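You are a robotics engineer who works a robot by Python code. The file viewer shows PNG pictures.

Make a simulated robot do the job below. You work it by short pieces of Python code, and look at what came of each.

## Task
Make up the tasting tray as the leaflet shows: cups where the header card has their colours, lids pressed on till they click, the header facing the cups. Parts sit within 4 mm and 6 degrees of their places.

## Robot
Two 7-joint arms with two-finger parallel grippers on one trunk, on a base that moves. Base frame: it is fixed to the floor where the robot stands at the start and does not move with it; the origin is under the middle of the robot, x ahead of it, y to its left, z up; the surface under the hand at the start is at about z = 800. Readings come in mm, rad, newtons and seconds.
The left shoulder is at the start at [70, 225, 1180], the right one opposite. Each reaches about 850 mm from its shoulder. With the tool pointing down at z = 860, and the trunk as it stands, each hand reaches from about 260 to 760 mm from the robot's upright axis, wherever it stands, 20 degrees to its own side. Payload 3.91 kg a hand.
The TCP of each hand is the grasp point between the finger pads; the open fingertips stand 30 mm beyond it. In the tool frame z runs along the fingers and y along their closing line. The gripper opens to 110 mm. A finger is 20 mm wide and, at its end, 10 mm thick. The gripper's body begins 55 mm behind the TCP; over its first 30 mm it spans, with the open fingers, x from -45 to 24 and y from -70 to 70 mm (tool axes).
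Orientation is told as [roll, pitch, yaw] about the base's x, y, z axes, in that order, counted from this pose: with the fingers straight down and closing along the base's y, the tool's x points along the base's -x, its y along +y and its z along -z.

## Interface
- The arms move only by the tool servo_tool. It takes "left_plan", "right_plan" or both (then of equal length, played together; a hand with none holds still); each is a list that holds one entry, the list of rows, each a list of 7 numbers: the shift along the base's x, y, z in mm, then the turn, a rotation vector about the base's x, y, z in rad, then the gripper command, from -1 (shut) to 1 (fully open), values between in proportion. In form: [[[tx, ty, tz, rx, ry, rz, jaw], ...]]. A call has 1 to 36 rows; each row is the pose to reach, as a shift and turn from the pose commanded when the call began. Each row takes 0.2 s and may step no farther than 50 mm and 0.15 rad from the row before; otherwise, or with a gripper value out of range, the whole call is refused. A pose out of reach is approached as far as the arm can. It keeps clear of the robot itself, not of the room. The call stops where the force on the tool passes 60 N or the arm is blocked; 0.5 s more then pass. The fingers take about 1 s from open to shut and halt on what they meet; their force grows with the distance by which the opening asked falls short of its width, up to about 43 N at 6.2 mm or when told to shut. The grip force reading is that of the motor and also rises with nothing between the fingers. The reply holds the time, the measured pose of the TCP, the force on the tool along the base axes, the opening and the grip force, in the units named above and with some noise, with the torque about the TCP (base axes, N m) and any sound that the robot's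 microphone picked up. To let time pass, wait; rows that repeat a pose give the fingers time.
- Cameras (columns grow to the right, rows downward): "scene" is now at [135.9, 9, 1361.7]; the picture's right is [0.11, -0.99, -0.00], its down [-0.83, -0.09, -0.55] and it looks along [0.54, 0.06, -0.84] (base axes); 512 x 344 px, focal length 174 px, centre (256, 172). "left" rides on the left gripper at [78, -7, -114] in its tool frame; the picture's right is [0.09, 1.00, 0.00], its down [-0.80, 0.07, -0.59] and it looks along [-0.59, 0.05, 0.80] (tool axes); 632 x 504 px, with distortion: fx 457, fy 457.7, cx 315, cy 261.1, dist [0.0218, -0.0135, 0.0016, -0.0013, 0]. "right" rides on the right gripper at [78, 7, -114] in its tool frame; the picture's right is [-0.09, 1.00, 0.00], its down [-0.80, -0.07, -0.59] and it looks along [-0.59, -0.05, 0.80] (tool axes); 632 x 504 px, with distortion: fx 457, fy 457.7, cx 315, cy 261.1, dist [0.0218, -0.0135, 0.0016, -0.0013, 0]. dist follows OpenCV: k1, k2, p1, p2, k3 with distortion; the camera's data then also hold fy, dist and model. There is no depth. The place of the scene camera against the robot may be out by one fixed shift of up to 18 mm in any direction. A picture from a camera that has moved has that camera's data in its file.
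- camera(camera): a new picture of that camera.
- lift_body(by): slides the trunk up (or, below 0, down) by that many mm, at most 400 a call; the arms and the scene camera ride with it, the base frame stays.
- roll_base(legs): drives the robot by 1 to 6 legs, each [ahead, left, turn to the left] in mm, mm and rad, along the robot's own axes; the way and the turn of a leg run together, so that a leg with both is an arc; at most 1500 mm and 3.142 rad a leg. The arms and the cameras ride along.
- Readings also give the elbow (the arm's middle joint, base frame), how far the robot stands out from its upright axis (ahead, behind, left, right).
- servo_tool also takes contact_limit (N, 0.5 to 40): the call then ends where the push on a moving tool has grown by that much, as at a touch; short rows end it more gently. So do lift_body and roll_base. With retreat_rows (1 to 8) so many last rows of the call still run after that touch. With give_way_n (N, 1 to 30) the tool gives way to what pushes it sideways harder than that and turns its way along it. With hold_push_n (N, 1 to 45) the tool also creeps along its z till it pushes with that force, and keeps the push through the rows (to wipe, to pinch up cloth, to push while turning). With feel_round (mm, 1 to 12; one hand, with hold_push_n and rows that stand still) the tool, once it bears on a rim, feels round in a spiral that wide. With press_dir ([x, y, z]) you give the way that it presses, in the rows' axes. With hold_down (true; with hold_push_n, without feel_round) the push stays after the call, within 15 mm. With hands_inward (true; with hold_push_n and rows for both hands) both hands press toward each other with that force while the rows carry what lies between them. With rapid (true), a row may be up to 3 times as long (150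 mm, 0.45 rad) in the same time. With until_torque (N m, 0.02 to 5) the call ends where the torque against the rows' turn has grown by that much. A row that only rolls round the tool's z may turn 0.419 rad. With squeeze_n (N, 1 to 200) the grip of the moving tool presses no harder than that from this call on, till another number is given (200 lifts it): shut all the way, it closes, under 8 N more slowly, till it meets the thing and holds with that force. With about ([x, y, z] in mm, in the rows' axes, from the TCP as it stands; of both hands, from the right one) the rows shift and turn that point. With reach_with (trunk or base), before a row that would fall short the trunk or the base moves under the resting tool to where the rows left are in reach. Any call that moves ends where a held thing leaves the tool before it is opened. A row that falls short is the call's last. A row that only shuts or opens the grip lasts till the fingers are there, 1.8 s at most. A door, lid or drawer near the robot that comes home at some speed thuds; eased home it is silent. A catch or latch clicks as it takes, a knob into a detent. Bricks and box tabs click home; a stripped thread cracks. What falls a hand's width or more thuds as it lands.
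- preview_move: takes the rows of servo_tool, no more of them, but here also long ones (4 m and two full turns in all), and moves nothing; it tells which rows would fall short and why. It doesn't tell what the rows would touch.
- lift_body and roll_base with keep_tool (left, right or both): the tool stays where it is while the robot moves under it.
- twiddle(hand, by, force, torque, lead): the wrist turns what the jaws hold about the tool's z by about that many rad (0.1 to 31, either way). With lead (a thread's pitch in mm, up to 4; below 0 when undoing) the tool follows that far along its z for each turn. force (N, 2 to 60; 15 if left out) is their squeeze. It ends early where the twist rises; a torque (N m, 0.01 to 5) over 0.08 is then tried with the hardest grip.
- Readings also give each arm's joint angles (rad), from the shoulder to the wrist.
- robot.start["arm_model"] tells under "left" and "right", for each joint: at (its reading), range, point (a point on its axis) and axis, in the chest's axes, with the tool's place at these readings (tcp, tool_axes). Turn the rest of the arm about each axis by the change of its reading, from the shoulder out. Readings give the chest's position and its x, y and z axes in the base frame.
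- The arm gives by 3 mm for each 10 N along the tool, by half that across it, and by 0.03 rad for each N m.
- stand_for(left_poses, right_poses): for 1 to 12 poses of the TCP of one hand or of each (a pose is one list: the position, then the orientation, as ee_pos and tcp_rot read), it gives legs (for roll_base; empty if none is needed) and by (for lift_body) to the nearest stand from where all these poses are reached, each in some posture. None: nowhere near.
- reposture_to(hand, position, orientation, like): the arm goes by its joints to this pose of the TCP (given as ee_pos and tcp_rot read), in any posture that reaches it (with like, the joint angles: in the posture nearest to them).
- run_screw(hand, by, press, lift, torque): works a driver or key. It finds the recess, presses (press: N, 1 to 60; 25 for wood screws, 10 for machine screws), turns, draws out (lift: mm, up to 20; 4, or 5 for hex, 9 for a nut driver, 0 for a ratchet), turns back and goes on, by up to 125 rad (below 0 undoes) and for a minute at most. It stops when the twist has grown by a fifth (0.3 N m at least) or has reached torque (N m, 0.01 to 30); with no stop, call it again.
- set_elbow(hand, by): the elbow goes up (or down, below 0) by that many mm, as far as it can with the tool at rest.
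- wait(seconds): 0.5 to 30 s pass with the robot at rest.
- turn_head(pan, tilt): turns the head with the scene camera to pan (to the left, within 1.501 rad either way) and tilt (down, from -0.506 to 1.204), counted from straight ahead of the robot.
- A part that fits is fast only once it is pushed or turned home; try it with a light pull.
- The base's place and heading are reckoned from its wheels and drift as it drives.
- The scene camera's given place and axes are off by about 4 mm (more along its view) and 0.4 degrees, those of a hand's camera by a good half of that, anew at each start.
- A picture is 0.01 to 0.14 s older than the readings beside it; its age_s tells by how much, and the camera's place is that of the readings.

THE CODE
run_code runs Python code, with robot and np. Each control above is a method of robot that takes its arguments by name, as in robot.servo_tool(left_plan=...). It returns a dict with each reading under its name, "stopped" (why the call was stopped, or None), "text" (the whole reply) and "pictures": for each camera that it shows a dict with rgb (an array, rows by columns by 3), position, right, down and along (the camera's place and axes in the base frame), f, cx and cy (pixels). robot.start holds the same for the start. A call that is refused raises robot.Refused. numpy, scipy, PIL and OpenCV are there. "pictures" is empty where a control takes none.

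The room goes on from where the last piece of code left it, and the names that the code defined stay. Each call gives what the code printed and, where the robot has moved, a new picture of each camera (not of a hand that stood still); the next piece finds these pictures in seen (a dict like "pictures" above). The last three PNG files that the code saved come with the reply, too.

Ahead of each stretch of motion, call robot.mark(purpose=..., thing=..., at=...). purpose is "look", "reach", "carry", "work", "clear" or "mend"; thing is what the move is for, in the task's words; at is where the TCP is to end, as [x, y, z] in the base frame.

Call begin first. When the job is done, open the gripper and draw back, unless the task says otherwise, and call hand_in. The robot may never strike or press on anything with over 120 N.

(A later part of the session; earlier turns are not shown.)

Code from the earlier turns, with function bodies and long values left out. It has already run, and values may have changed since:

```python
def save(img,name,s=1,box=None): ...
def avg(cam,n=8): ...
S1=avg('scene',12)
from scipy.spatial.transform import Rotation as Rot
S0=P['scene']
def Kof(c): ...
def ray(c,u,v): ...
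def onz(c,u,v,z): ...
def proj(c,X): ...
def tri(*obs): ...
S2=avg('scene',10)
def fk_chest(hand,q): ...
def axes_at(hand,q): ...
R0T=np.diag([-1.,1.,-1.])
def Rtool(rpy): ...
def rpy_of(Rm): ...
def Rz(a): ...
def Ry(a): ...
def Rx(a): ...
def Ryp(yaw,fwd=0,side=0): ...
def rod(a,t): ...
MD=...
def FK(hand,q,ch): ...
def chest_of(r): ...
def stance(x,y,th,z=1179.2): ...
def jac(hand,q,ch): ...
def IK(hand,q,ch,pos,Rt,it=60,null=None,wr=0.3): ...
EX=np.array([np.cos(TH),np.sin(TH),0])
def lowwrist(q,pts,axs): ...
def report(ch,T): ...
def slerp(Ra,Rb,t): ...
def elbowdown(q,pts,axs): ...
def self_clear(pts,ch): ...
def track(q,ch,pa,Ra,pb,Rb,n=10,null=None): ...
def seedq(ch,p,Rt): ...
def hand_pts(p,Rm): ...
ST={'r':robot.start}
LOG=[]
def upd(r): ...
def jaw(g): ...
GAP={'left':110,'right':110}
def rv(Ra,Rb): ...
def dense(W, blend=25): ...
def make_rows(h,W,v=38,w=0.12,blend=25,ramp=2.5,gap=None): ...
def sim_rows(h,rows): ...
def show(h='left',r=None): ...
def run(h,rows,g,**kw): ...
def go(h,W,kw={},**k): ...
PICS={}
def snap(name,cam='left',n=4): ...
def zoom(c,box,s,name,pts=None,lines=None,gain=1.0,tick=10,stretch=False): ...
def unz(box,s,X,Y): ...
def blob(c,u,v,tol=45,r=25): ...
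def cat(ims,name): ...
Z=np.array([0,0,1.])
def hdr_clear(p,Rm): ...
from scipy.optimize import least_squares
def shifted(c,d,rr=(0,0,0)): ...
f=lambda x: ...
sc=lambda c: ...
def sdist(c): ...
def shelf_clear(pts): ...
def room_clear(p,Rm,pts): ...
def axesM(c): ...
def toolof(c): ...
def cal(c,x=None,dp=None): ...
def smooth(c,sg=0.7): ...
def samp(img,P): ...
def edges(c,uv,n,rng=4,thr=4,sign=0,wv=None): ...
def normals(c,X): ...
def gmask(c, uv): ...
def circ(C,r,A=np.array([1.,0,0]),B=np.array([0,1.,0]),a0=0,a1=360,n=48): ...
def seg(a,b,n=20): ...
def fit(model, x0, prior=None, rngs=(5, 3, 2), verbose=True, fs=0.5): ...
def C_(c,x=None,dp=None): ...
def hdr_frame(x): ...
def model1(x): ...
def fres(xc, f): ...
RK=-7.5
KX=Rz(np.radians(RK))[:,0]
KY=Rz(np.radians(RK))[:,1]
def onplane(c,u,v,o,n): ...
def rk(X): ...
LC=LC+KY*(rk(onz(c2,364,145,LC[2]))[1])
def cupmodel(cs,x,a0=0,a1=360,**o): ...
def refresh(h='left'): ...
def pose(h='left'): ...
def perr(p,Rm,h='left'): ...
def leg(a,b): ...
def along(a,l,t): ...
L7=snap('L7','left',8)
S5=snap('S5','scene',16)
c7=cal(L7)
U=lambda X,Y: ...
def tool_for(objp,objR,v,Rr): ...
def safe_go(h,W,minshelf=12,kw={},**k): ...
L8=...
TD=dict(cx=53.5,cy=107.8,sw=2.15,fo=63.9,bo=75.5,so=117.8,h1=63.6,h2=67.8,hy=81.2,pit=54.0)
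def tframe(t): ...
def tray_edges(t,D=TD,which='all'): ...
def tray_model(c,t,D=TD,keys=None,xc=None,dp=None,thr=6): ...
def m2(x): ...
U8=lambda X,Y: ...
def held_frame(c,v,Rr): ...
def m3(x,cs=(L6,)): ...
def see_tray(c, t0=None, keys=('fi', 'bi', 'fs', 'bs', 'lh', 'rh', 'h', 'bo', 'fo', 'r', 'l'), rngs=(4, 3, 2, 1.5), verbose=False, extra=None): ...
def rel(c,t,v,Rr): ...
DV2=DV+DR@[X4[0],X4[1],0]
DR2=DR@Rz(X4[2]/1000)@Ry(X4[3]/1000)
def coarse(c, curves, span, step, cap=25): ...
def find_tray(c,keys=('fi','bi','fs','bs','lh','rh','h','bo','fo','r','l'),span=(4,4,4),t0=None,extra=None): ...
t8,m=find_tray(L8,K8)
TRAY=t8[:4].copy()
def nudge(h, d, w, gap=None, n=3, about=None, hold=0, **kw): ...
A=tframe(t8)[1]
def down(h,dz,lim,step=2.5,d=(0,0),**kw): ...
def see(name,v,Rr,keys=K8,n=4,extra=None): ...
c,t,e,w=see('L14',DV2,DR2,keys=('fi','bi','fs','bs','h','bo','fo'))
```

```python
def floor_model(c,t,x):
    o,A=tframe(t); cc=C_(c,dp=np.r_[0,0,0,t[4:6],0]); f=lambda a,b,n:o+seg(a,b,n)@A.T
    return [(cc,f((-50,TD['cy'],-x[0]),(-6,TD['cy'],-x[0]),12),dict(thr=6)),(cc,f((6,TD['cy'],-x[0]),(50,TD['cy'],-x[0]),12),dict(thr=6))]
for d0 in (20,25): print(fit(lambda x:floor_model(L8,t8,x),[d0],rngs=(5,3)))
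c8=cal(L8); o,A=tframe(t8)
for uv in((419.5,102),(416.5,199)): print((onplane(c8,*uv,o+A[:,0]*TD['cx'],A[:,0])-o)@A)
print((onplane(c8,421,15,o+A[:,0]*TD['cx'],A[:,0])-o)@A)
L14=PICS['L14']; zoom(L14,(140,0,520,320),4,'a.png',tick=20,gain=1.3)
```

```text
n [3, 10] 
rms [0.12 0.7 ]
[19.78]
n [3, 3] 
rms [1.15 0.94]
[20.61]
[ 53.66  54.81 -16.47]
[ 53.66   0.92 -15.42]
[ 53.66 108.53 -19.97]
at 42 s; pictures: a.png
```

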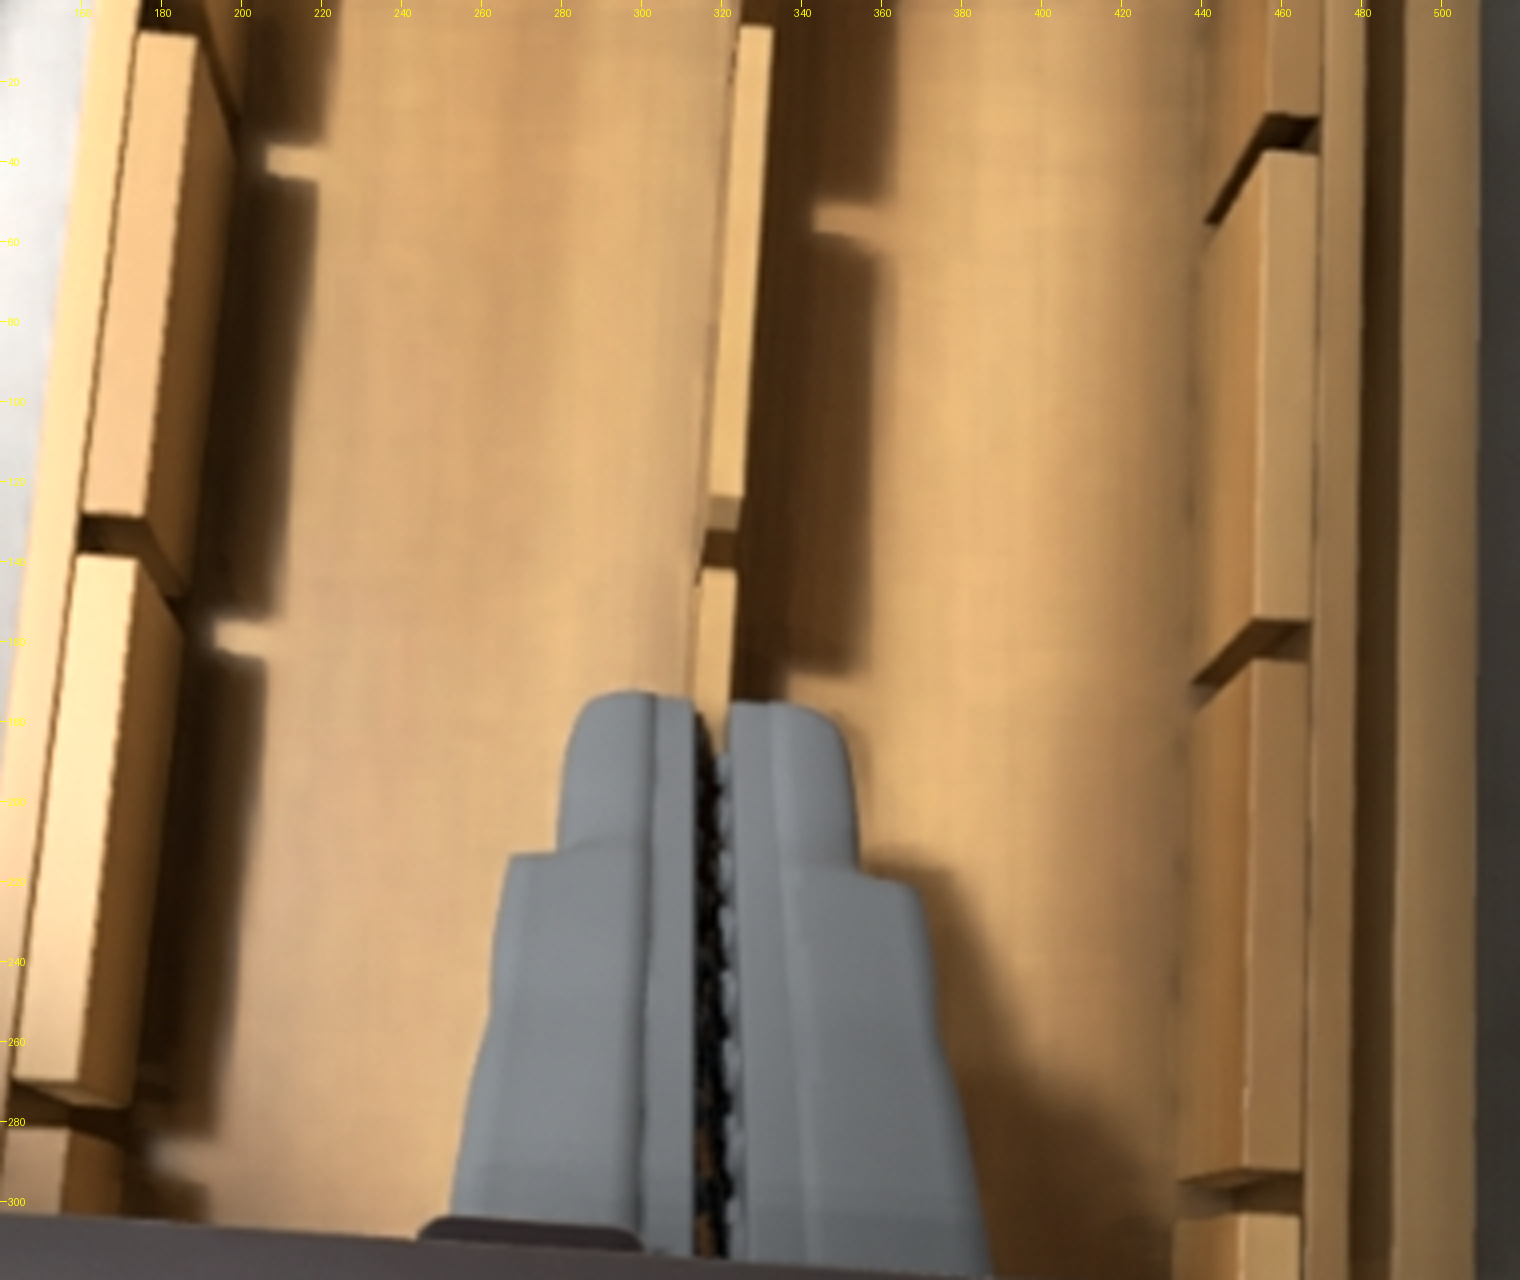

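```python
o,A=tframe(t8)
for uv in((160.5,77),(163,50),(169,48),(175,8)): print('flap',(onz(c8,*uv,806)-o)@A)
for uv in((0,262),(20,276),(32,295)): print('round flap',(onz(c7,*uv,805)-TRAY[:3])@A)
for n,uv in dict(side=(1058,542),round=(1140,566),round2=(1182,575)).items(): print(n,(onz(sc(S0),uv[0]/3,uv[1]/3,805)-o)@A)
for n,uv in dict(flap=(746,648),side1=(800,660),side2=(840,663),purple=(640,522)).items(): print(n,(onz(sc(S5),uv[0]/3,uv[1]/3,805)-o)@A)
xg=fit(lambda x:cupmodel([L7],np.r_[x[:2],848,23.8],thr=5),onz(c7,560,315,848)[:2],rngs=(8,4,2)); print('green',xg,(np.r_[xg,848]-o)@A)
TRAY=np.array([684.4,-306.9,829.1,-5.1]); o,A=tframe(TRAY)
c,t,e,w=PICS['L14'],t,e,w
newc=o+A@[-24,-15,0]; 
for s in np.linspace(0,1,5):
    oo=o+(newc-o)*s; AA=Rz(np.radians(TRAY[3]-15*s)); print([((o+A@[x,y,0]-oo)@AA)[:2].round(0).tolist() for x,y in((-78,64),(-74,78))], [(830-(oo+AA@[x,y,0])@EX).round() for x,y in((76,118),(27,81),(27,27),(66,-95))])
```

```text
flap [-85.    58.6  -24.37]
flap [-85.46  74.22 -24.37]
flap [-82.45  75.75 -24.37]
flap [-81.88  99.64 -24.37]
round flap [-195.44  -80.98  -25.37]
round flap [-190.48  -93.16  -25.37]
round flap [-190.18 -105.46  -25.37]
side [-178.49  -12.35  -25.37]
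round [-193.54 -103.58  -25.37]
round2 [-196.4  -149.28  -25.37]
flap [-182.59  -11.35  -25.37]
side1 [-191.63  -85.56  -25.37]
side2 [-189.61 -138.59  -25.37]
purple [ 29.51 200.73 -25.37]
n [25] 
rms [0.54]
green [ 685.06 -569.98] [  23.76 -262.31   17.63]
[[-78.0, 64.0], [-74.0, 78.0]] [np.float64(42.0), np.float64(89.0), np.float64(88.0), np.float64(45.0)]
[[-76.0, 63.0], [-73.0, 77.0]] [np.float64(40.0), np.float64(90.0), np.float64(92.0), np.float64(57.0)]
[[-75.0, 62.0], [-73.0, 77.0]] [np.float64(38.0), np.float64(91.0), np.float64(96.0), np.float64(70.0)]
[[-74.0, 62.0], [-72.0, 77.0]] [np.float64(37.0), np.float64(92.0), np.float64(101.0), np.float64(82.0)]
[[-73.0, 62.0], [-72.0, 77.0]] [np.float64(37.0), np.float64(93.0), np.float64(105.0), np.float64(95.0)]
at 42 s; pictures: none, as the robot has not moved
```

```python
p,Rm=pose(); cen=p+Rm@DV2; dR=Rz(np.radians(-15)); sh=A@[-32,-14,0]
tp=cen+sh+dR@(p-cen)+Z*0.7; tR=dR@Rm
robot.mark(purpose="work", thing="tray", at=[float(x) for x in tp])
r=safe_go('left',[(tp,tR)],v=7,w=0.045,kw=dict(contact_limit=10))
TRAY=np.r_[o+sh,-20.1]
c=snap('L15','left',4); t,m=find_tray(c,('fi','bi','fs','bs','h','bo','fo'),span=(5,5,3)); print(t,rel(c,t,DV2,DR2))
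zoom(c,(100,0,560,320),3,'a.png',tick=20,gain=1.3,lines=[proj(a,X) for a,X,_ in m(t)])
```

```text
sim: err 0.0 shelf 67 wall 689 lowest 828 elbowz 1064 self 98 q [ 0.52  0.46 -0.61  1.13  0.08 -1.87 -1.05] rows 9
left t 44.8 pos [636.1, -356.9, 854.7] rpy [   0.1   44.9 -110. ] F [0.0, -0.8, 0.2] M [-0.02, -0.03, 0.02] gap 1.4 42.7 stop None
   q [ 0.51  0.46 -0.61  1.14  0.07 -1.87 -1.04] elbow [382.7, -193.2, 1062.0] J5z 1001 shelf 88 chest [-7.1, -317.3, 1293.2]
   !! ["left joints allow a turn about the tool's z of: [3.142, -0.349]"]
   err [ 1.59 -0.89 -0.16] rot mrad [-0.12 -2.88 -0.19] | reading-cam [-2.3   1.42 -0.96] [ 0.67 -0.5   0.39]
[ 653.23 -317.87  829.46  -19.83   -0.35   -0.45] (array([-0.01, -0.79, 12.45]), array([-1.23, -0.36, -5.2 ]))
at 45 s; pictures: scene, left, a.png
```

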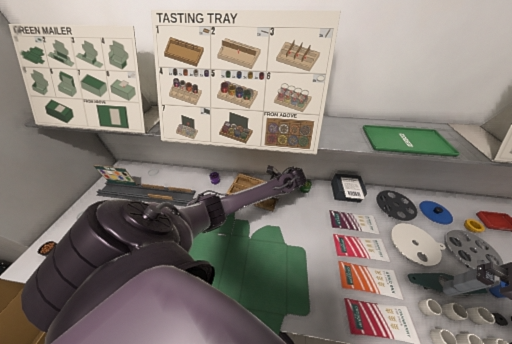

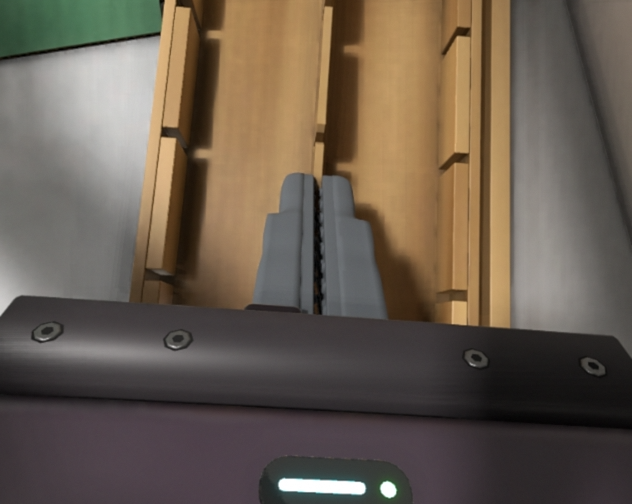

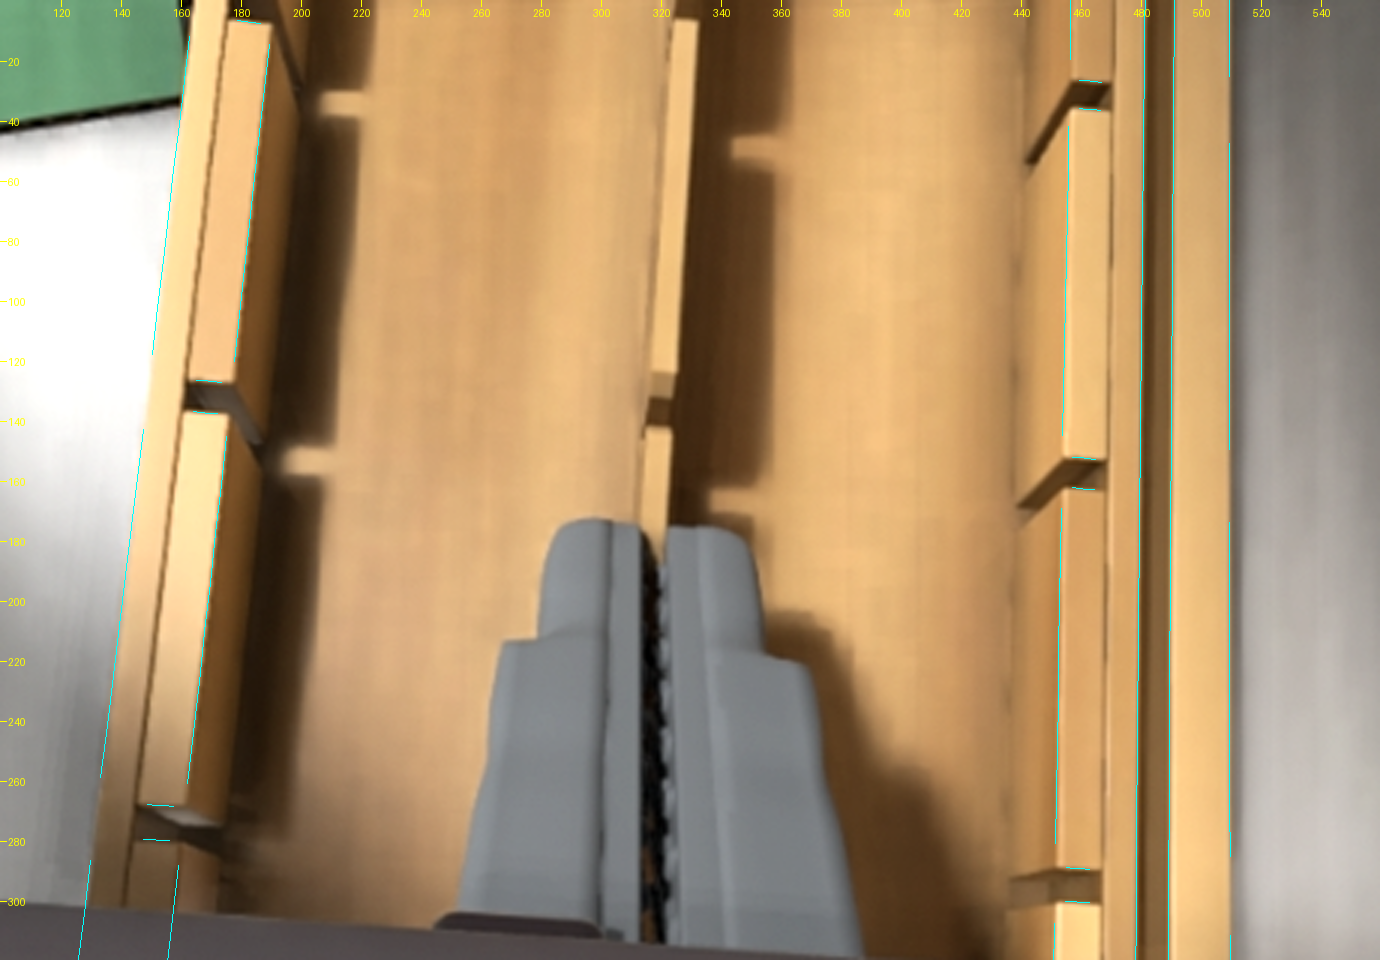

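```python
TRAY=t[:4].copy(); TRAY[:2]-=[0.8,0]
def cyl(C,a,r,l0,l1):
    u=np.cross(a,[.3,.5,.8]); u/=np.linalg.norm(u); v=np.cross(a,u); return [circ(C+a*l,r,u,v) for l in(l0,l1)]
ims=[]
for c,s_,box in((S1,robot.start,(285,180,405,344)),(S2,robot.start,(150,35,270,215))):
    p,Rm,pts,axs=FK('right',np.array(s_['right_joint angles']),chest_of(s_)); p=np.array(s_['right_ee_pos']); pts=pts+p-FK('right',np.array(s_['right_joint angles']),chest_of(s_))[0]
    Ls=cyl(pts[4],axs[4],36,-42,42)+cyl(pts[5],axs[5],32,-38,38)+[p+np.array([[24,-70,z],[24,70,z],[-45,70,z],[-45,-70,z],[24,-70,z]])@Rm.T for z in(-55,-85)]
    ims.append(zoom(c,box,6,None,gain=2.0,tick=20,lines=[proj(sc(c),X) for X in Ls]))
cat(ims,'a.png')
c=snap('S6','scene',10); s_=ST['r']; p,Rm,pts,axs=FK('left',np.array(s_['left_joint angles']),chest_of(s_))
zoom(c,(200,140,330,230),11,'b.png',gain=2.0,lines=[proj(sc(c),X) for X in cyl(pts[4],axs[4],36,-42,42)+cyl(pts[5],axs[5],32,-38,38)])
```

```text
at 45 s; pictures: a.png, b.png
```

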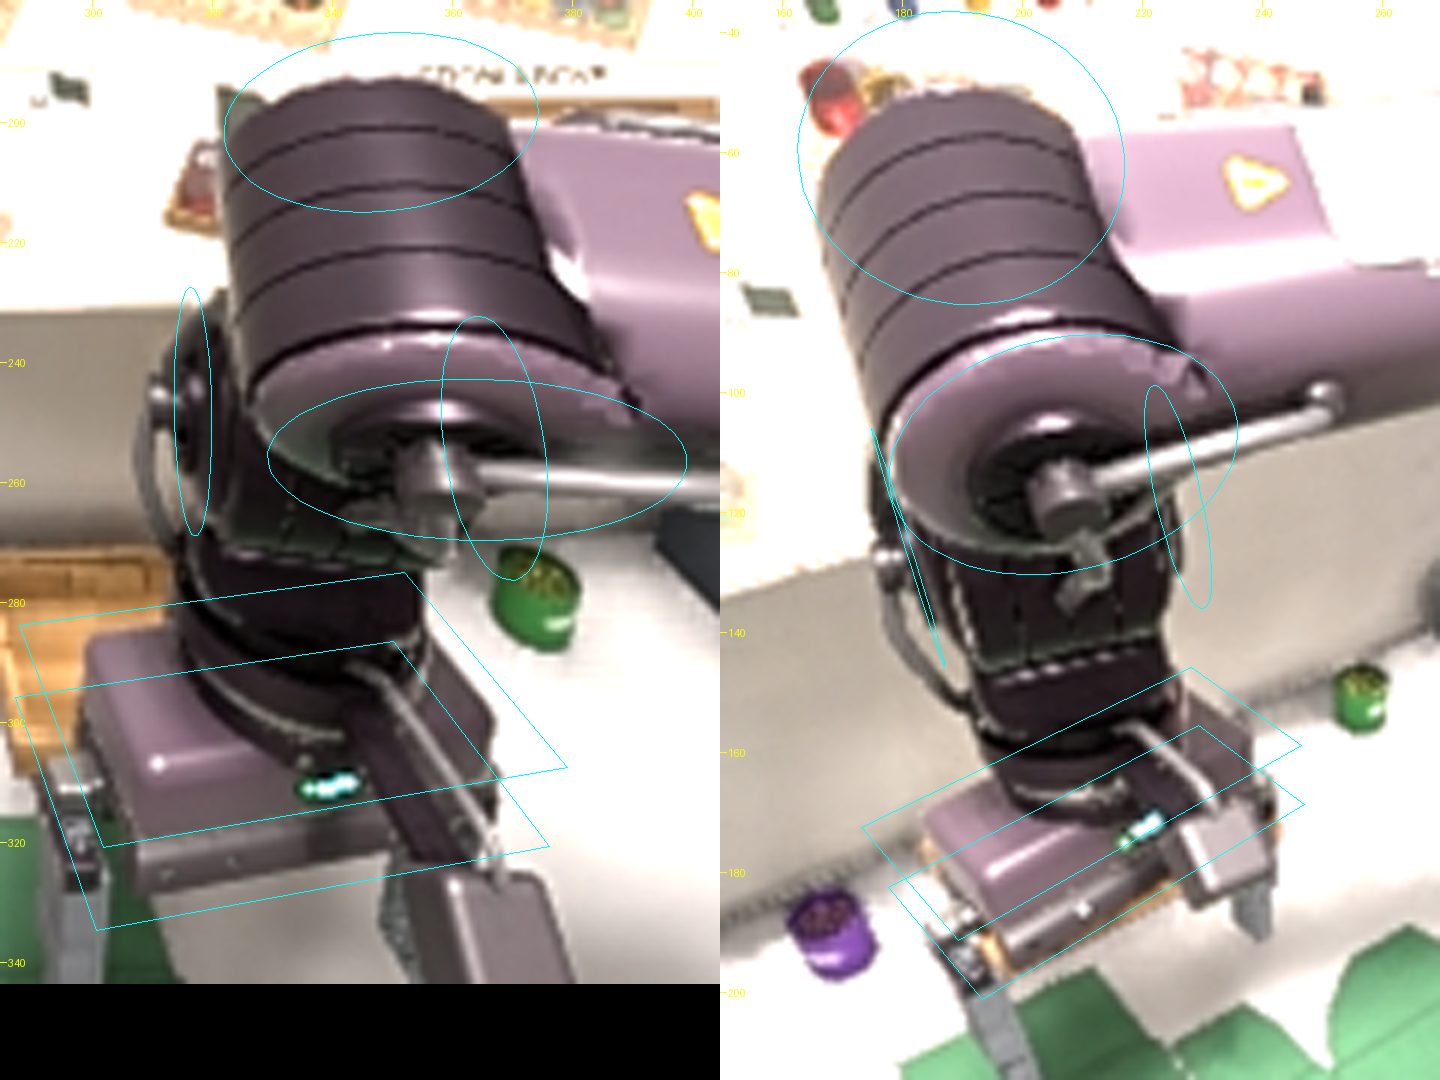

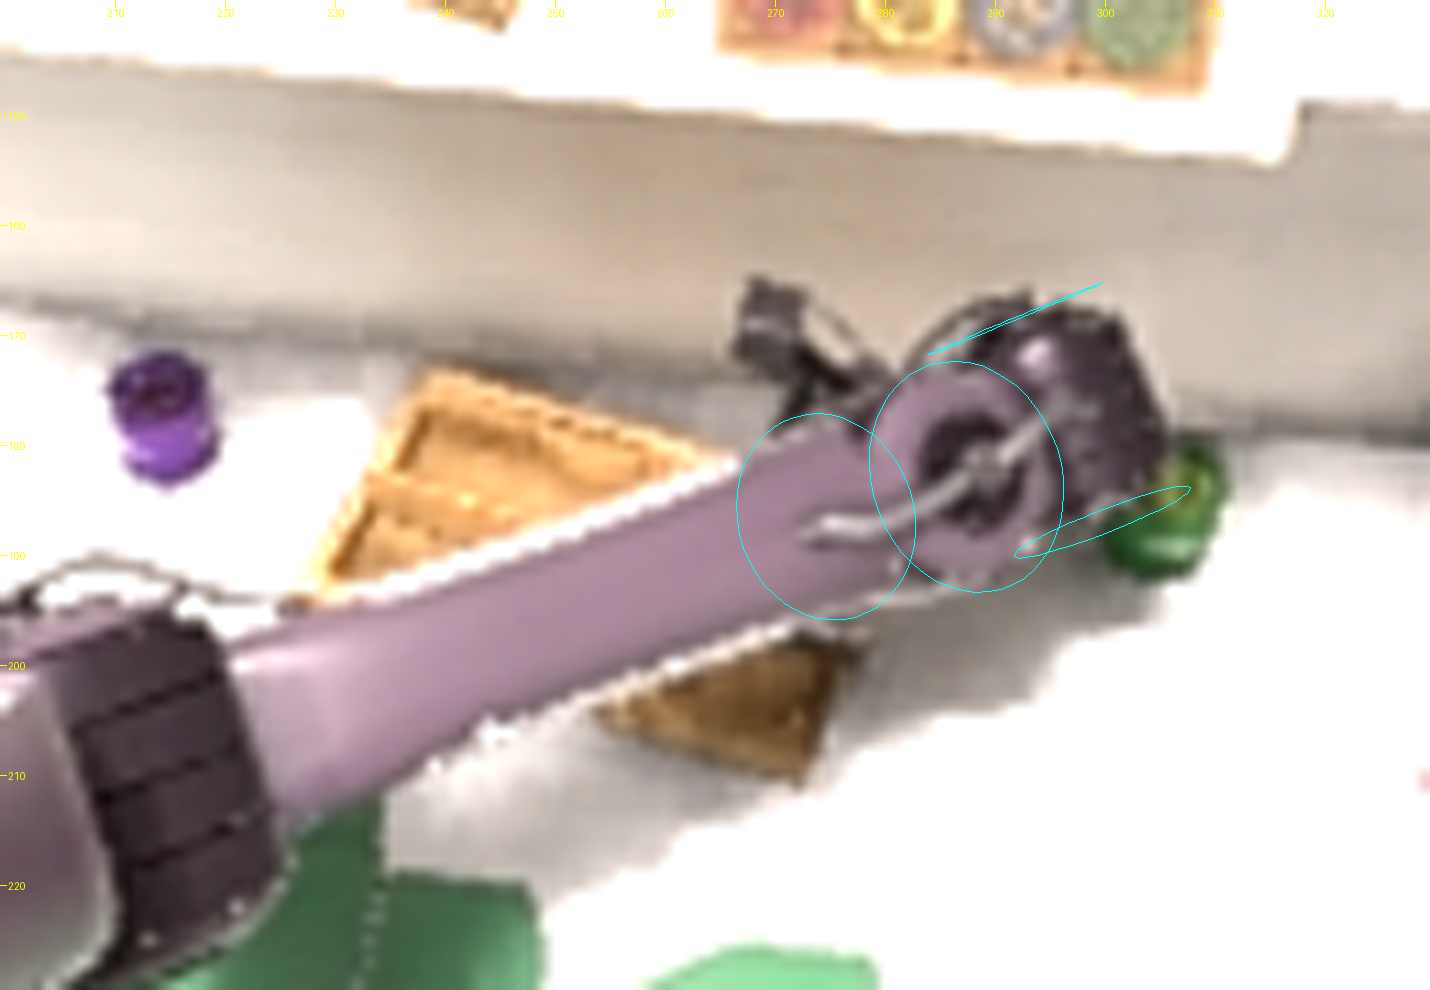

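```python
def shelf_clear(pts,axs=None):
    S=[(pts[1]+(pts[3]-pts[1])*t,55) for t in np.linspace(.3,1,5)]+[(pts[3]+(pts[4]-pts[3])*t,38) for t in np.linspace(0,1,8)]+[(pts[4],50),(pts[5],42)]
    return min(sdist(c)-r for c,r in S)
def pose(h='left'):
    p,Rm=refresh(h); r=ST['r']
    return (p+np.array(r[h+'_ee_pos']))/2, slerp(Rm,Rtool(r[h+'_tcp_rot']),.5)
def ang_of(Rm,near=None):
    a=Rot.from_matrix(Rm@R0T.T).as_euler('ZYX',degrees=True); a=np.array([a[0],-a[1],a[2]])
    if near is not None: a[0]+=360*np.round((near-a[0])/360)
    return a
def blendpath(V,blend):
    out=[V[0]]; cur=V[0]
    def line(a,b):
        for t in np.linspace(0,1,41)[1:]: out.append(a+(b-a)*t)
    for i in range(1,len(V)-1):
        bl=blend[i-1] if hasattr(blend,'__len__') else blend
        la=np.linalg.norm((V[i]-V[i-1])[:3])+1e-6; lb=np.linalg.norm((V[i+1]-V[i])[:3])+1e-6
        a=V[i]+(V[i-1]-V[i])*min(bl/la,.5); b=V[i]+(V[i+1]-V[i])*min(bl/lb,.5); line(cur,a)
        for t in np.linspace(0,1,21)[1:]: out.append((1-t)**2*a+2*t*(1-t)*V[i]+t*t*b)
        cur=b
    line(cur,V[-1]); return np.array(out)
def plan(W,h='left',v=40,w=0.135,blend=25,ramp=2.5,pre=None,yaw0=None,start=None):
    # W: (position, (yaw, forward tilt, side tilt) or None, gap or None)
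    p0,Ra=start or pose(h); g0=GAP[h] if pre is None else pre[-1]; V=[np.r_[p0,ang_of(Ra,yaw0),g0]]
    for x in W:
        a=V[-1][3:6] if len(x)<2 or x[1] is None else np.r_[x[1],0][:3]
        V.append(np.r_[x[0],a,V[-1][6] if len(x)<3 or x[2] is None else x[2]])
    D=blendpath(V,blend); Rs=Rot.from_euler('ZYX',D[:,3:6]*[1,-1,1],degrees=True); dd=np.diff(D,axis=0)
    s=np.r_[0,np.cumsum(np.maximum(np.maximum(np.linalg.norm(dd[:,:3],axis=1)/v,(Rs[1:]*Rs[:-1].inv()).magnitude()/w),np.abs(dd[:,6])/22)+1e-9)]
    rp=max(min(ramp,s[-1]),.5); n=max(1,int(np.ceil(s[-1]+rp))); k=np.arange(n)+.5; vel=np.minimum(1,np.minimum(k,n-k)/rp); ss=np.cumsum(vel)/vel.sum()*s[-1]
    X=np.array([np.interp(ss,s,D[:,j]) for j in range(7)]).T; rows=[[0,0,0,0,0,0,jaw(g)] for g in(pre or [])]; last=np.zeros(3)
    for x in X:
        r_=rv(Ra,Ryp(*x[3:6])); a=np.linalg.norm(r_)
        if a>2 and np.linalg.norm(r_*(1-2*np.pi/a)-last)<np.linalg.norm(r_-last): r_=r_*(1-2*np.pi/a)
        last=r_; rows.append([*(x[:3]-p0),*r_,jaw(x[6])])
    return [[float(a) for a in r] for r in rows],V[-1][6]
def mv(W,h='left',minshelf=10,minlow=0,kw={},dry=False,**k):
    rows,g=plan(W,h,**k); q,out=sim_rows(h,rows)
    if len(rows)>36: print('TOO LONG',len(rows)); return None
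    t=robot.preview_move(**{h+'_plan':[rows]})['text']
    if dry or t!='every row is in reach' or out[:,1].min()<minshelf or out[:,3].min()<minlow: print('NOT RUN',t,'\n',out[:,0].round(0),'\n',out[:,1].round(0),'\n',out[:,3].round(0)); return None
    return run(h,rows,g,**kw)
def tcp_from_tip(tip,a,d=29): return np.array(tip,float)-d*Ryp(*a)[:,2]
def rkp(x,y,z): return np.array([*(LC+KX*x+KY*y)[:2],z])
SD={'A':rkp(0,-209.6,838),'B':rkp(54,-140,838),'C':rkp(54,-279.5,838)}
aS=(82.5,25); pre=tcp_from_tip(SD['C']-KY*17+Z*30,aS); p,Rm=pose(); A=tframe(TRAY)[1]
W=[(p+Z*30,None),([625,-230,900],(-25,25)),(pre,aS,20)]
r=mv(W,dry=True,pre=[14,14],blend=[15,80]); print(pre)
```

```text
sim: err 0.0 shelf 14 wall 497 lowest 828 elbowz 998 self 24 q [ 0.08  0.63  0.33  1.21  1.47 -1.7   0.23] rows 33
NOT RUN every row is in reach 
 [0. 0. 0. 0. 0. 0. 0. 0. 0. 0. 0. 0. 0. 0. 0. 0. 0. 0. 0. 0. 0. 0. 0. 0. 0. 0. 0. 0. 0. 0. 0. 0. 0.] 
 [93. 93. 86. 69. 58. 52. 43. 35. 28. 23. 18. 16. 14. 14. 14. 16. 19. 24. 31. 36. 40. 41. 40. 38. 36. 34. 32. 31. 31. 32. 32. 32. 32.] 
 [828. 828. 836. 853. 858. 858. 859. 859. 860. 861. 863. 864. 866. 866. 866. 867. 867. 868. 868. 868. 868. 868. 868. 867. 867. 867. 866. 866. 865. 865. 865. 864. 864.]
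[651.66   1.23 894.28]
at 45 s; pictures: scene
```

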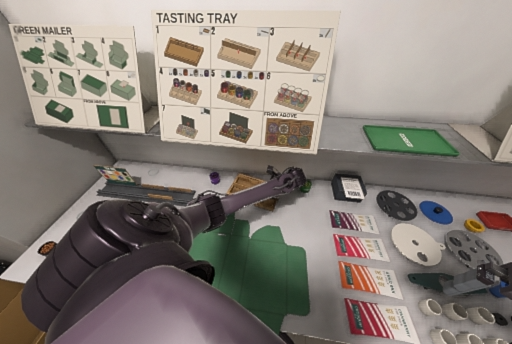

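```python
def st_at(t): return min([robot.start]+LOG,key=lambda s:abs(s['time']-t))
def replay(ta,tb,n,null):
    a,b=st_at(ta),st_at(tb); ch=chest_of(a); q=np.array(a['left_joint angles']); pa,Ra,_,_=FK('left',q,ch); qb=np.array(b['left_joint angles']); pb,Rb,_,_=FK('left',qb,ch)
    for t in np.linspace(0,1,n+1)[1:]: q=step(q,ch,pa+(pb-pa)*t,slerp(Ra,Rb,t),null)[0]
    return q-qb
LIM=MD['left']['lim']
def step(q,ch,p,Rt,par,h='left'):
    k,m=par
    def null(q,pts,axs): return k*(np.maximum(0,LIM[:,0]+m-q)-np.maximum(0,q-LIM[:,1]+m))
    return IK(h,q,ch,p,Rt,it=17,null=null if k else None)
for par in((0,0),(.1,.3),(.3,.3),(.1,.6),(.3,.6),(.05,1.),(.15,1.),(.03,2)):
    print(par,[np.abs(replay(a,b,n,par)).max().round(2) for a,b,n in((0,5.8,9),(10.6,17.4,19),(17.4,19.6,7),(22.4,23.7,4),(33.3,35.3,8),(42.3,44.8,9))])
```

```text
(0, 0) [np.float64(0.22), np.float64(0.6), np.float64(0.0), np.float64(0.08), np.float64(0.03), np.float64(0.01)]
(0.1, 0.3) [np.float64(0.24), np.float64(0.59), np.float64(0.01), np.float64(0.08), np.float64(0.03), np.float64(0.01)]
(0.3, 0.3) [np.float64(0.23), np.float64(0.57), np.float64(0.01), np.float64(0.08), np.float64(0.02), np.float64(0.01)]
(0.1, 0.6) [np.float64(0.13), np.float64(0.56), np.float64(0.01), np.float64(0.08), np.float64(0.02), np.float64(0.01)]
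(0.3, 0.6) [np.float64(0.01), np.float64(0.4), np.float64(0.02), np.float64(0.08), np.float64(0.02), np.float64(0.01)]
(0.05, 1.0) [np.float64(0.06), np.float64(0.51), np.float64(0.02), np.float64(0.08), np.float64(0.03), np.float64(0.01)]
(0.15, 1.0) [np.float64(0.13), np.float64(0.12), np.float64(0.06), np.float64(0.08), np.float64(0.03), np.float64(0.0)]
(0.03, 2) [np.float64(0.2), np.float64(0.28), np.float64(0.17), np.float64(0.08), np.float64(0.01), np.float64(0.03)]
at 45 s; pictures: none, as the robot has not moved
```

```python
def sim_rows(h,rows,pars=((.3,.6),(.15,1.)),quiet=False):
    r=ST['r']; ch=chest_of(r); O_=[]
    for par in pars:
        q=np.array(r[h+'_joint angles']); p0,Ra,_,_=FK(h,q,ch); off=np.array(r[h+'_ee_pos'])-p0; out=[]
        for x in rows:
            q,ep,er=step(q,ch,p0+x[:3],Rot.from_rotvec(x[3:6]).as_matrix()@Ra,par,h); p,Rm,pts,_=FK(h,q,ch); p=p+off; pts=pts+off
            out.append([ep+300*er,*room_clear(p,Rm,pts),pts[3][2],self_clear(pts,ch)])
        O_.append(out)
    O_=np.array(O_); out=O_.min(0); out[:,0]=O_[:,:,0].max(0)
    if not quiet: print('sim: err %.1f shelf %.0f wall %.0f lowest %.0f elbowz %.0f self %.0f'%(out[:,0].max(),*out[:,1:].min(0)),'q',q,'rows',len(rows))
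    return q,out
robot.mark(purpose="clear", thing="long divider", at=[float(x) for x in p+Z*28])
r=nudge('left',A@[0,0.8,-0.4],[0,0,0],n=1)
p,Rm=pose()
robot.mark(purpose="reach", thing="short divider", at=[float(x) for x in pre])
W=[(p+Z*28,None),([585,-250,890],(-30,20)),(pre,aS,20)]
r=mv(W,pre=[14,14],blend=[15,80],minshelf=20)
if r: L16=snap('L16')
```

```text
left t 45.3 pos [636.2, -356.7, 854.4] rpy [   0.    44.7 -110. ] F [-1.4, -1.0, 0.7] M [-0.08, 0.07, 0.05] gap 1.4 43.4 stop None
   q [ 0.52  0.46 -0.61  1.13  0.07 -1.87 -1.04] elbow [382.7, -193.2, 1062.0] J5z 1002 shelf 92 chest [-10.0, -318.7, 1294.6]
   !! ["left joints allow a turn about the tool's z of: [3.142, -0.349]"]
sim: err 0.0 shelf 23 wall 499 lowest 826 elbowz 991 self 23 q [-0.07  0.55  0.52  1.41  0.74 -1.68  0.86] rows 33
left t 53.8 pos [650.1, 3.0, 894.3] rpy [  0.4 -25.1  82.4] F [1.0, 0.4, -0.5] M [0.0, 0.0, 0.0] gap 19.8 0.0 stop None
   q [ 0.01  0.6   0.39  1.29  1.23 -1.69  0.45] elbow [319.4, -69.4, 1050.2] J5z 1031 shelf 33 chest [-9.3, -316.4, 1293.4]
   !! ["left joints allow a turn about the tool's z of: [0.524, -2.793]"]
at 54 s; pictures: scene, left
```

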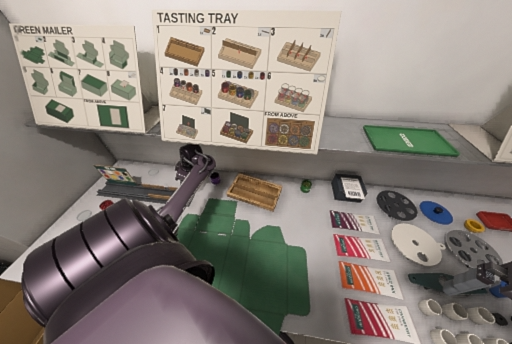

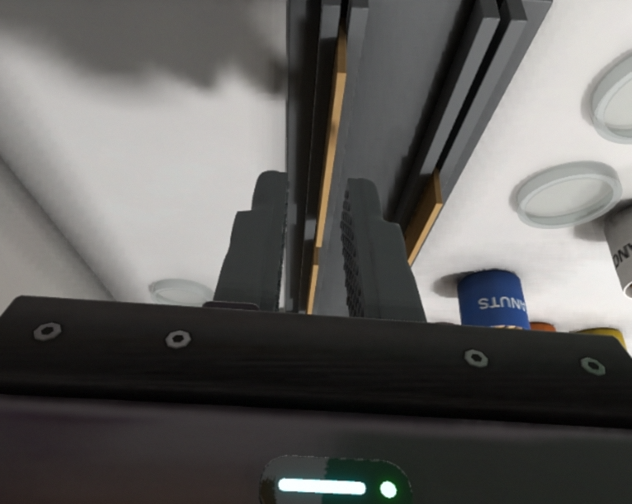

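```python
def sd_curves(cen,A,th=1.5,L=58.2):
    f=lambda a,b,n:cen+seg(a,b,n)@A.T
    return dict(e1=f((th,-L+3,0),(th,L-3,0),30),e2=f((-th,-L+3,0),(-th,L-3,0),30),near=f((-.8,-L,0),(.8,-L,0),3),far=f((-.8,L,0),(.8,L,0),3))
L16=snap('L16','left',6); c=L16
AK=Rz(np.radians(RK))
Ls=[proj(cal(c),X) for k in 'ABC' for X in sd_curves(SD[k],AK).values()]
cat([zoom(c,(290,0,370,170),7,None,gain=1.6,lines=Ls),zoom(c,(290,150,450,320),7,None,gain=1.6,lines=Ls)],'a.png')
zoom(c,(500,30,632,240),6,'b.png',stretch=[3,99.5])
```

```text
at 54 s; pictures: a.png, b.png
```

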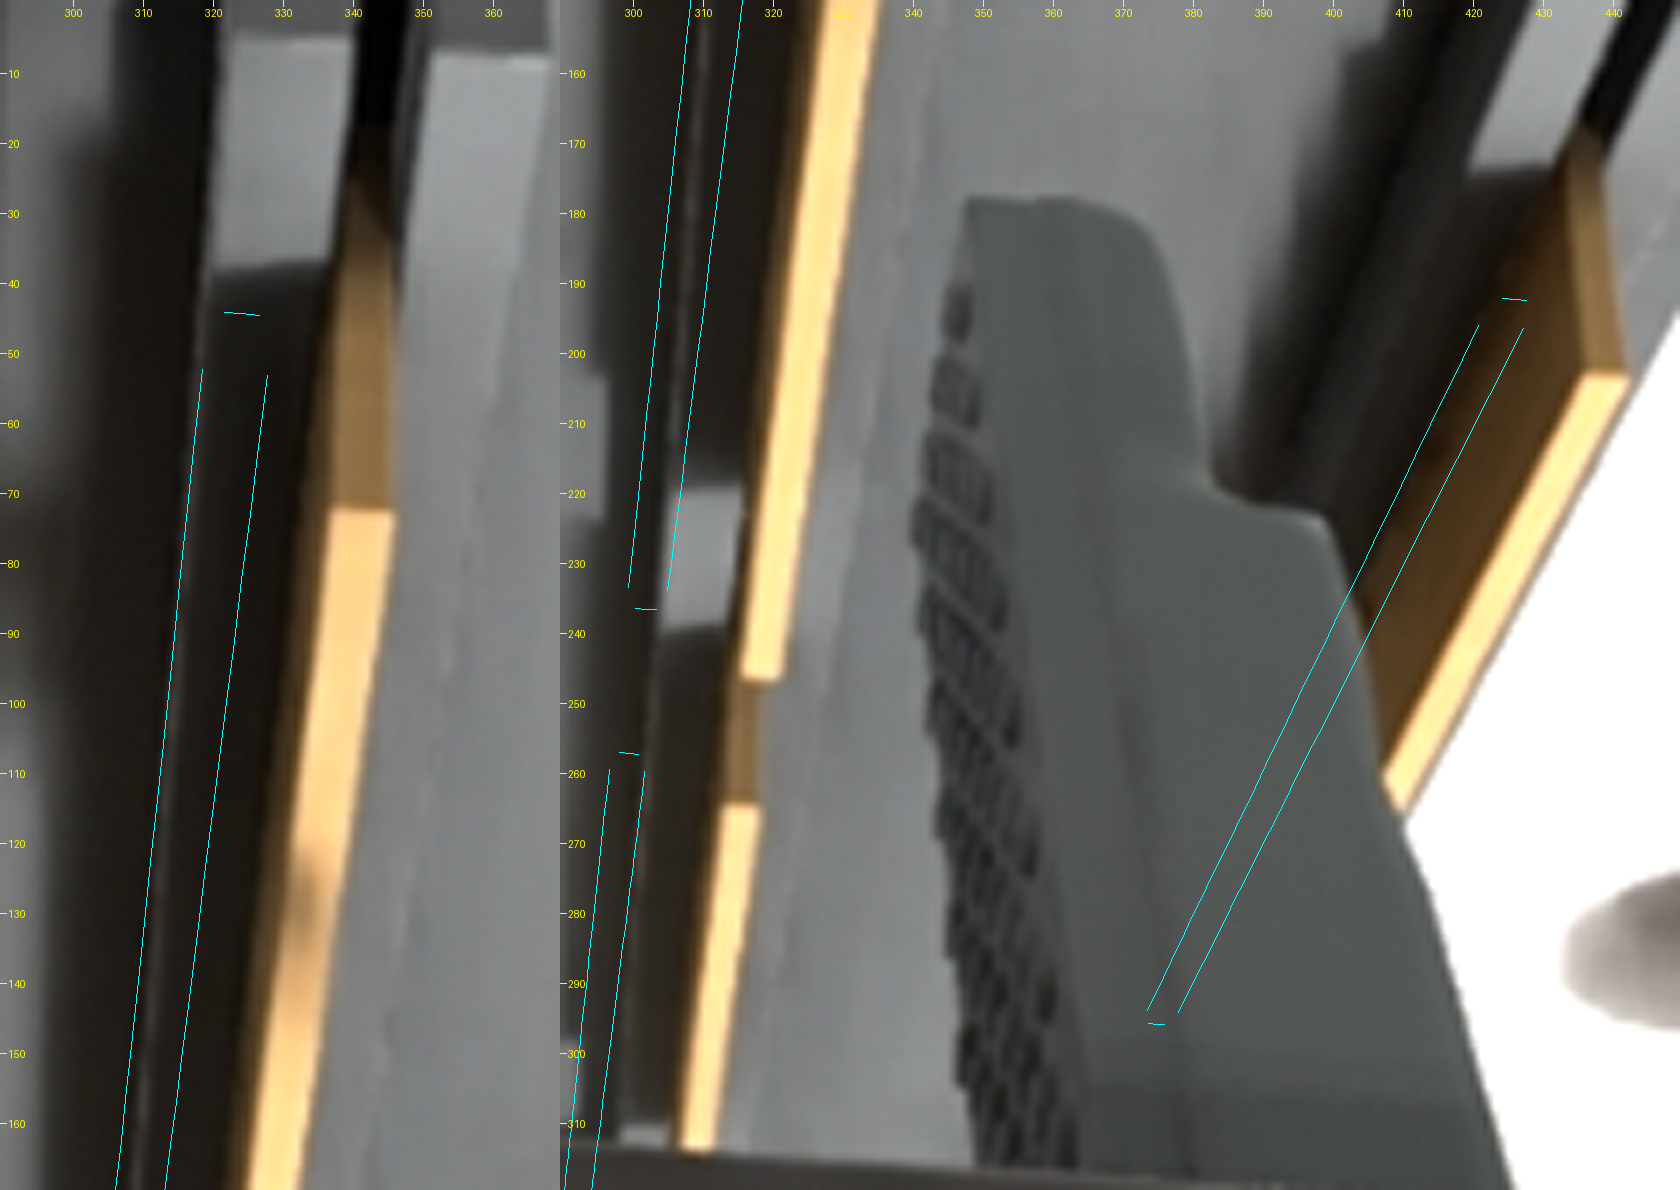

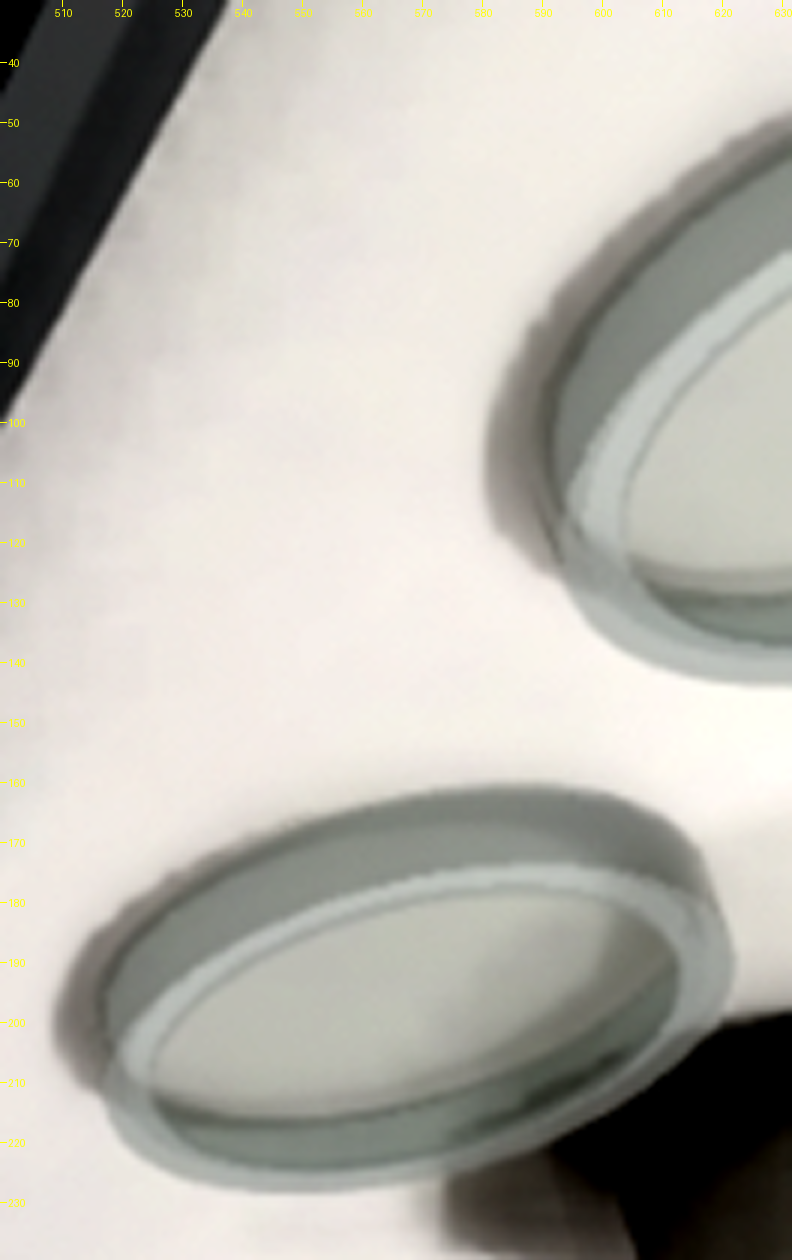

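```python
SDL={'A':(0,-209.6),'B':(54,-140),'C':(54,-279.5)}
def rack_pt(x,a,b): return np.array([x[0],x[1],x[2]])+Rz(np.radians(x[3]))@[a,b,0]
ob=[((54,-279.5-58.2),(341.5,72.5)),((54,-279.5+58.2),(318.3,246.5)),((54,-140-58.2),(315.3,264.5)),((0,-209.6-58.2),(438.8,203))]
s=least_squares(lambda x:np.r_[np.concatenate([proj(cal(c),rack_pt(x,*a))[0]-uv for a,uv in ob]),(x[2]-838)/2],[*LC,RK]); print(s.x,s.fun); RACK=s.x
def fit_sd(c,cen,yaw,keys=('e1','e2','near','far'),rngs=(3,2,1.5),zs=1.0):
    def m(x):
        return [(C_(c),X,dict(thr=10)) for k,X in sd_curves(x[:3],Rz(np.radians(x[3]))).items() if k in keys]
    x=fit(m,[*cen,yaw],prior=lambda x:[(x[2]-cen[2])/zs],rngs=rngs); return x,m
xC,m=fit_sd(c,rack_pt(RACK,*SDL['C']),RACK[3]); print(xC,rack_pt(RACK,*SDL['C']))
def rel_move(c,tp,a):
    # target given in the frame of picture c -> the same in the averaged frame
    pc,Rc=toolof(c); p,Rm=pose(); return tp-pc+p,a
def grasp_sd(c,x,off=17,depth=11.5):
    a=(90+x[3],25); AK=Rz(np.radians(x[3])); tp=tcp_from_tip(x[:3]-AK[:,1]*off-Z*depth,a); tp,a=rel_move(c,tp,a); p,_=pose()
    robot.mark(purpose="reach", thing="short divider", at=[float(v) for v in tp])
    return mv([([tp[0],tp[1],tp[2]+.6*(p[2]-tp[2])],a),(tp,a,16)],v=14,blend=10)
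r=grasp_sd(c,xC,depth=10.5)
c=snap('L17'); x,m=fit_sd(c,xC[:3],xC[3],zs=.5); p,Rm=toolof(c); print(x,Rm.T@(x[:3]-p),ang_of(Rm))
zoom(c,(230,0,430,320),3.5,'a.png',tick=20,gain=1.6,lines=[proj(a,X) for a,X,_ in m(x)])
```

```text
[624.25 325.2  837.07  -6.06] [ 0.1  -0.49  0.12 -0.48  0.56  0.73 -0.68  0.62 -0.47]
n [30, 30, 3, 3] 
rms [0.13 0.11 0.12 0.09]
[648.58  41.53 837.35  -6.16] [648.46  41.56 837.07]
sim: err 0.0 shelf 35 wall 488 lowest 823 elbowz 1030 self 119 q [-0.03  0.47  0.56  1.32  0.76 -1.54  0.82] rows 6
left t 55.6 pos [643.6, 13.6, 854.1] rpy [ -0.4 -24.9  84.1] F [0.8, 0.0, -0.8] M [-0.02, 0.0, 0.0] gap 16.4 0.1 stop None
   q [ 0.08  0.46  0.54  1.22  1.15 -1.48  0.42] elbow [308.3, -108.0, 1032.6] J5z 1006 shelf 72 chest [-9.4, -316.5, 1293.4]
   !! ["left joints allow a turn about the tool's z of: [6.283, -4.538]"]
n [24, 24, 3, 3] 
rms [0.14 0.13 0.16 0.37]
[648.4   41.59 838.15  -6.2 ] [-20.62  -1.26  27.38] [84.13 24.76 -0.37]
at 56 s; pictures: scene, left, a.png
```

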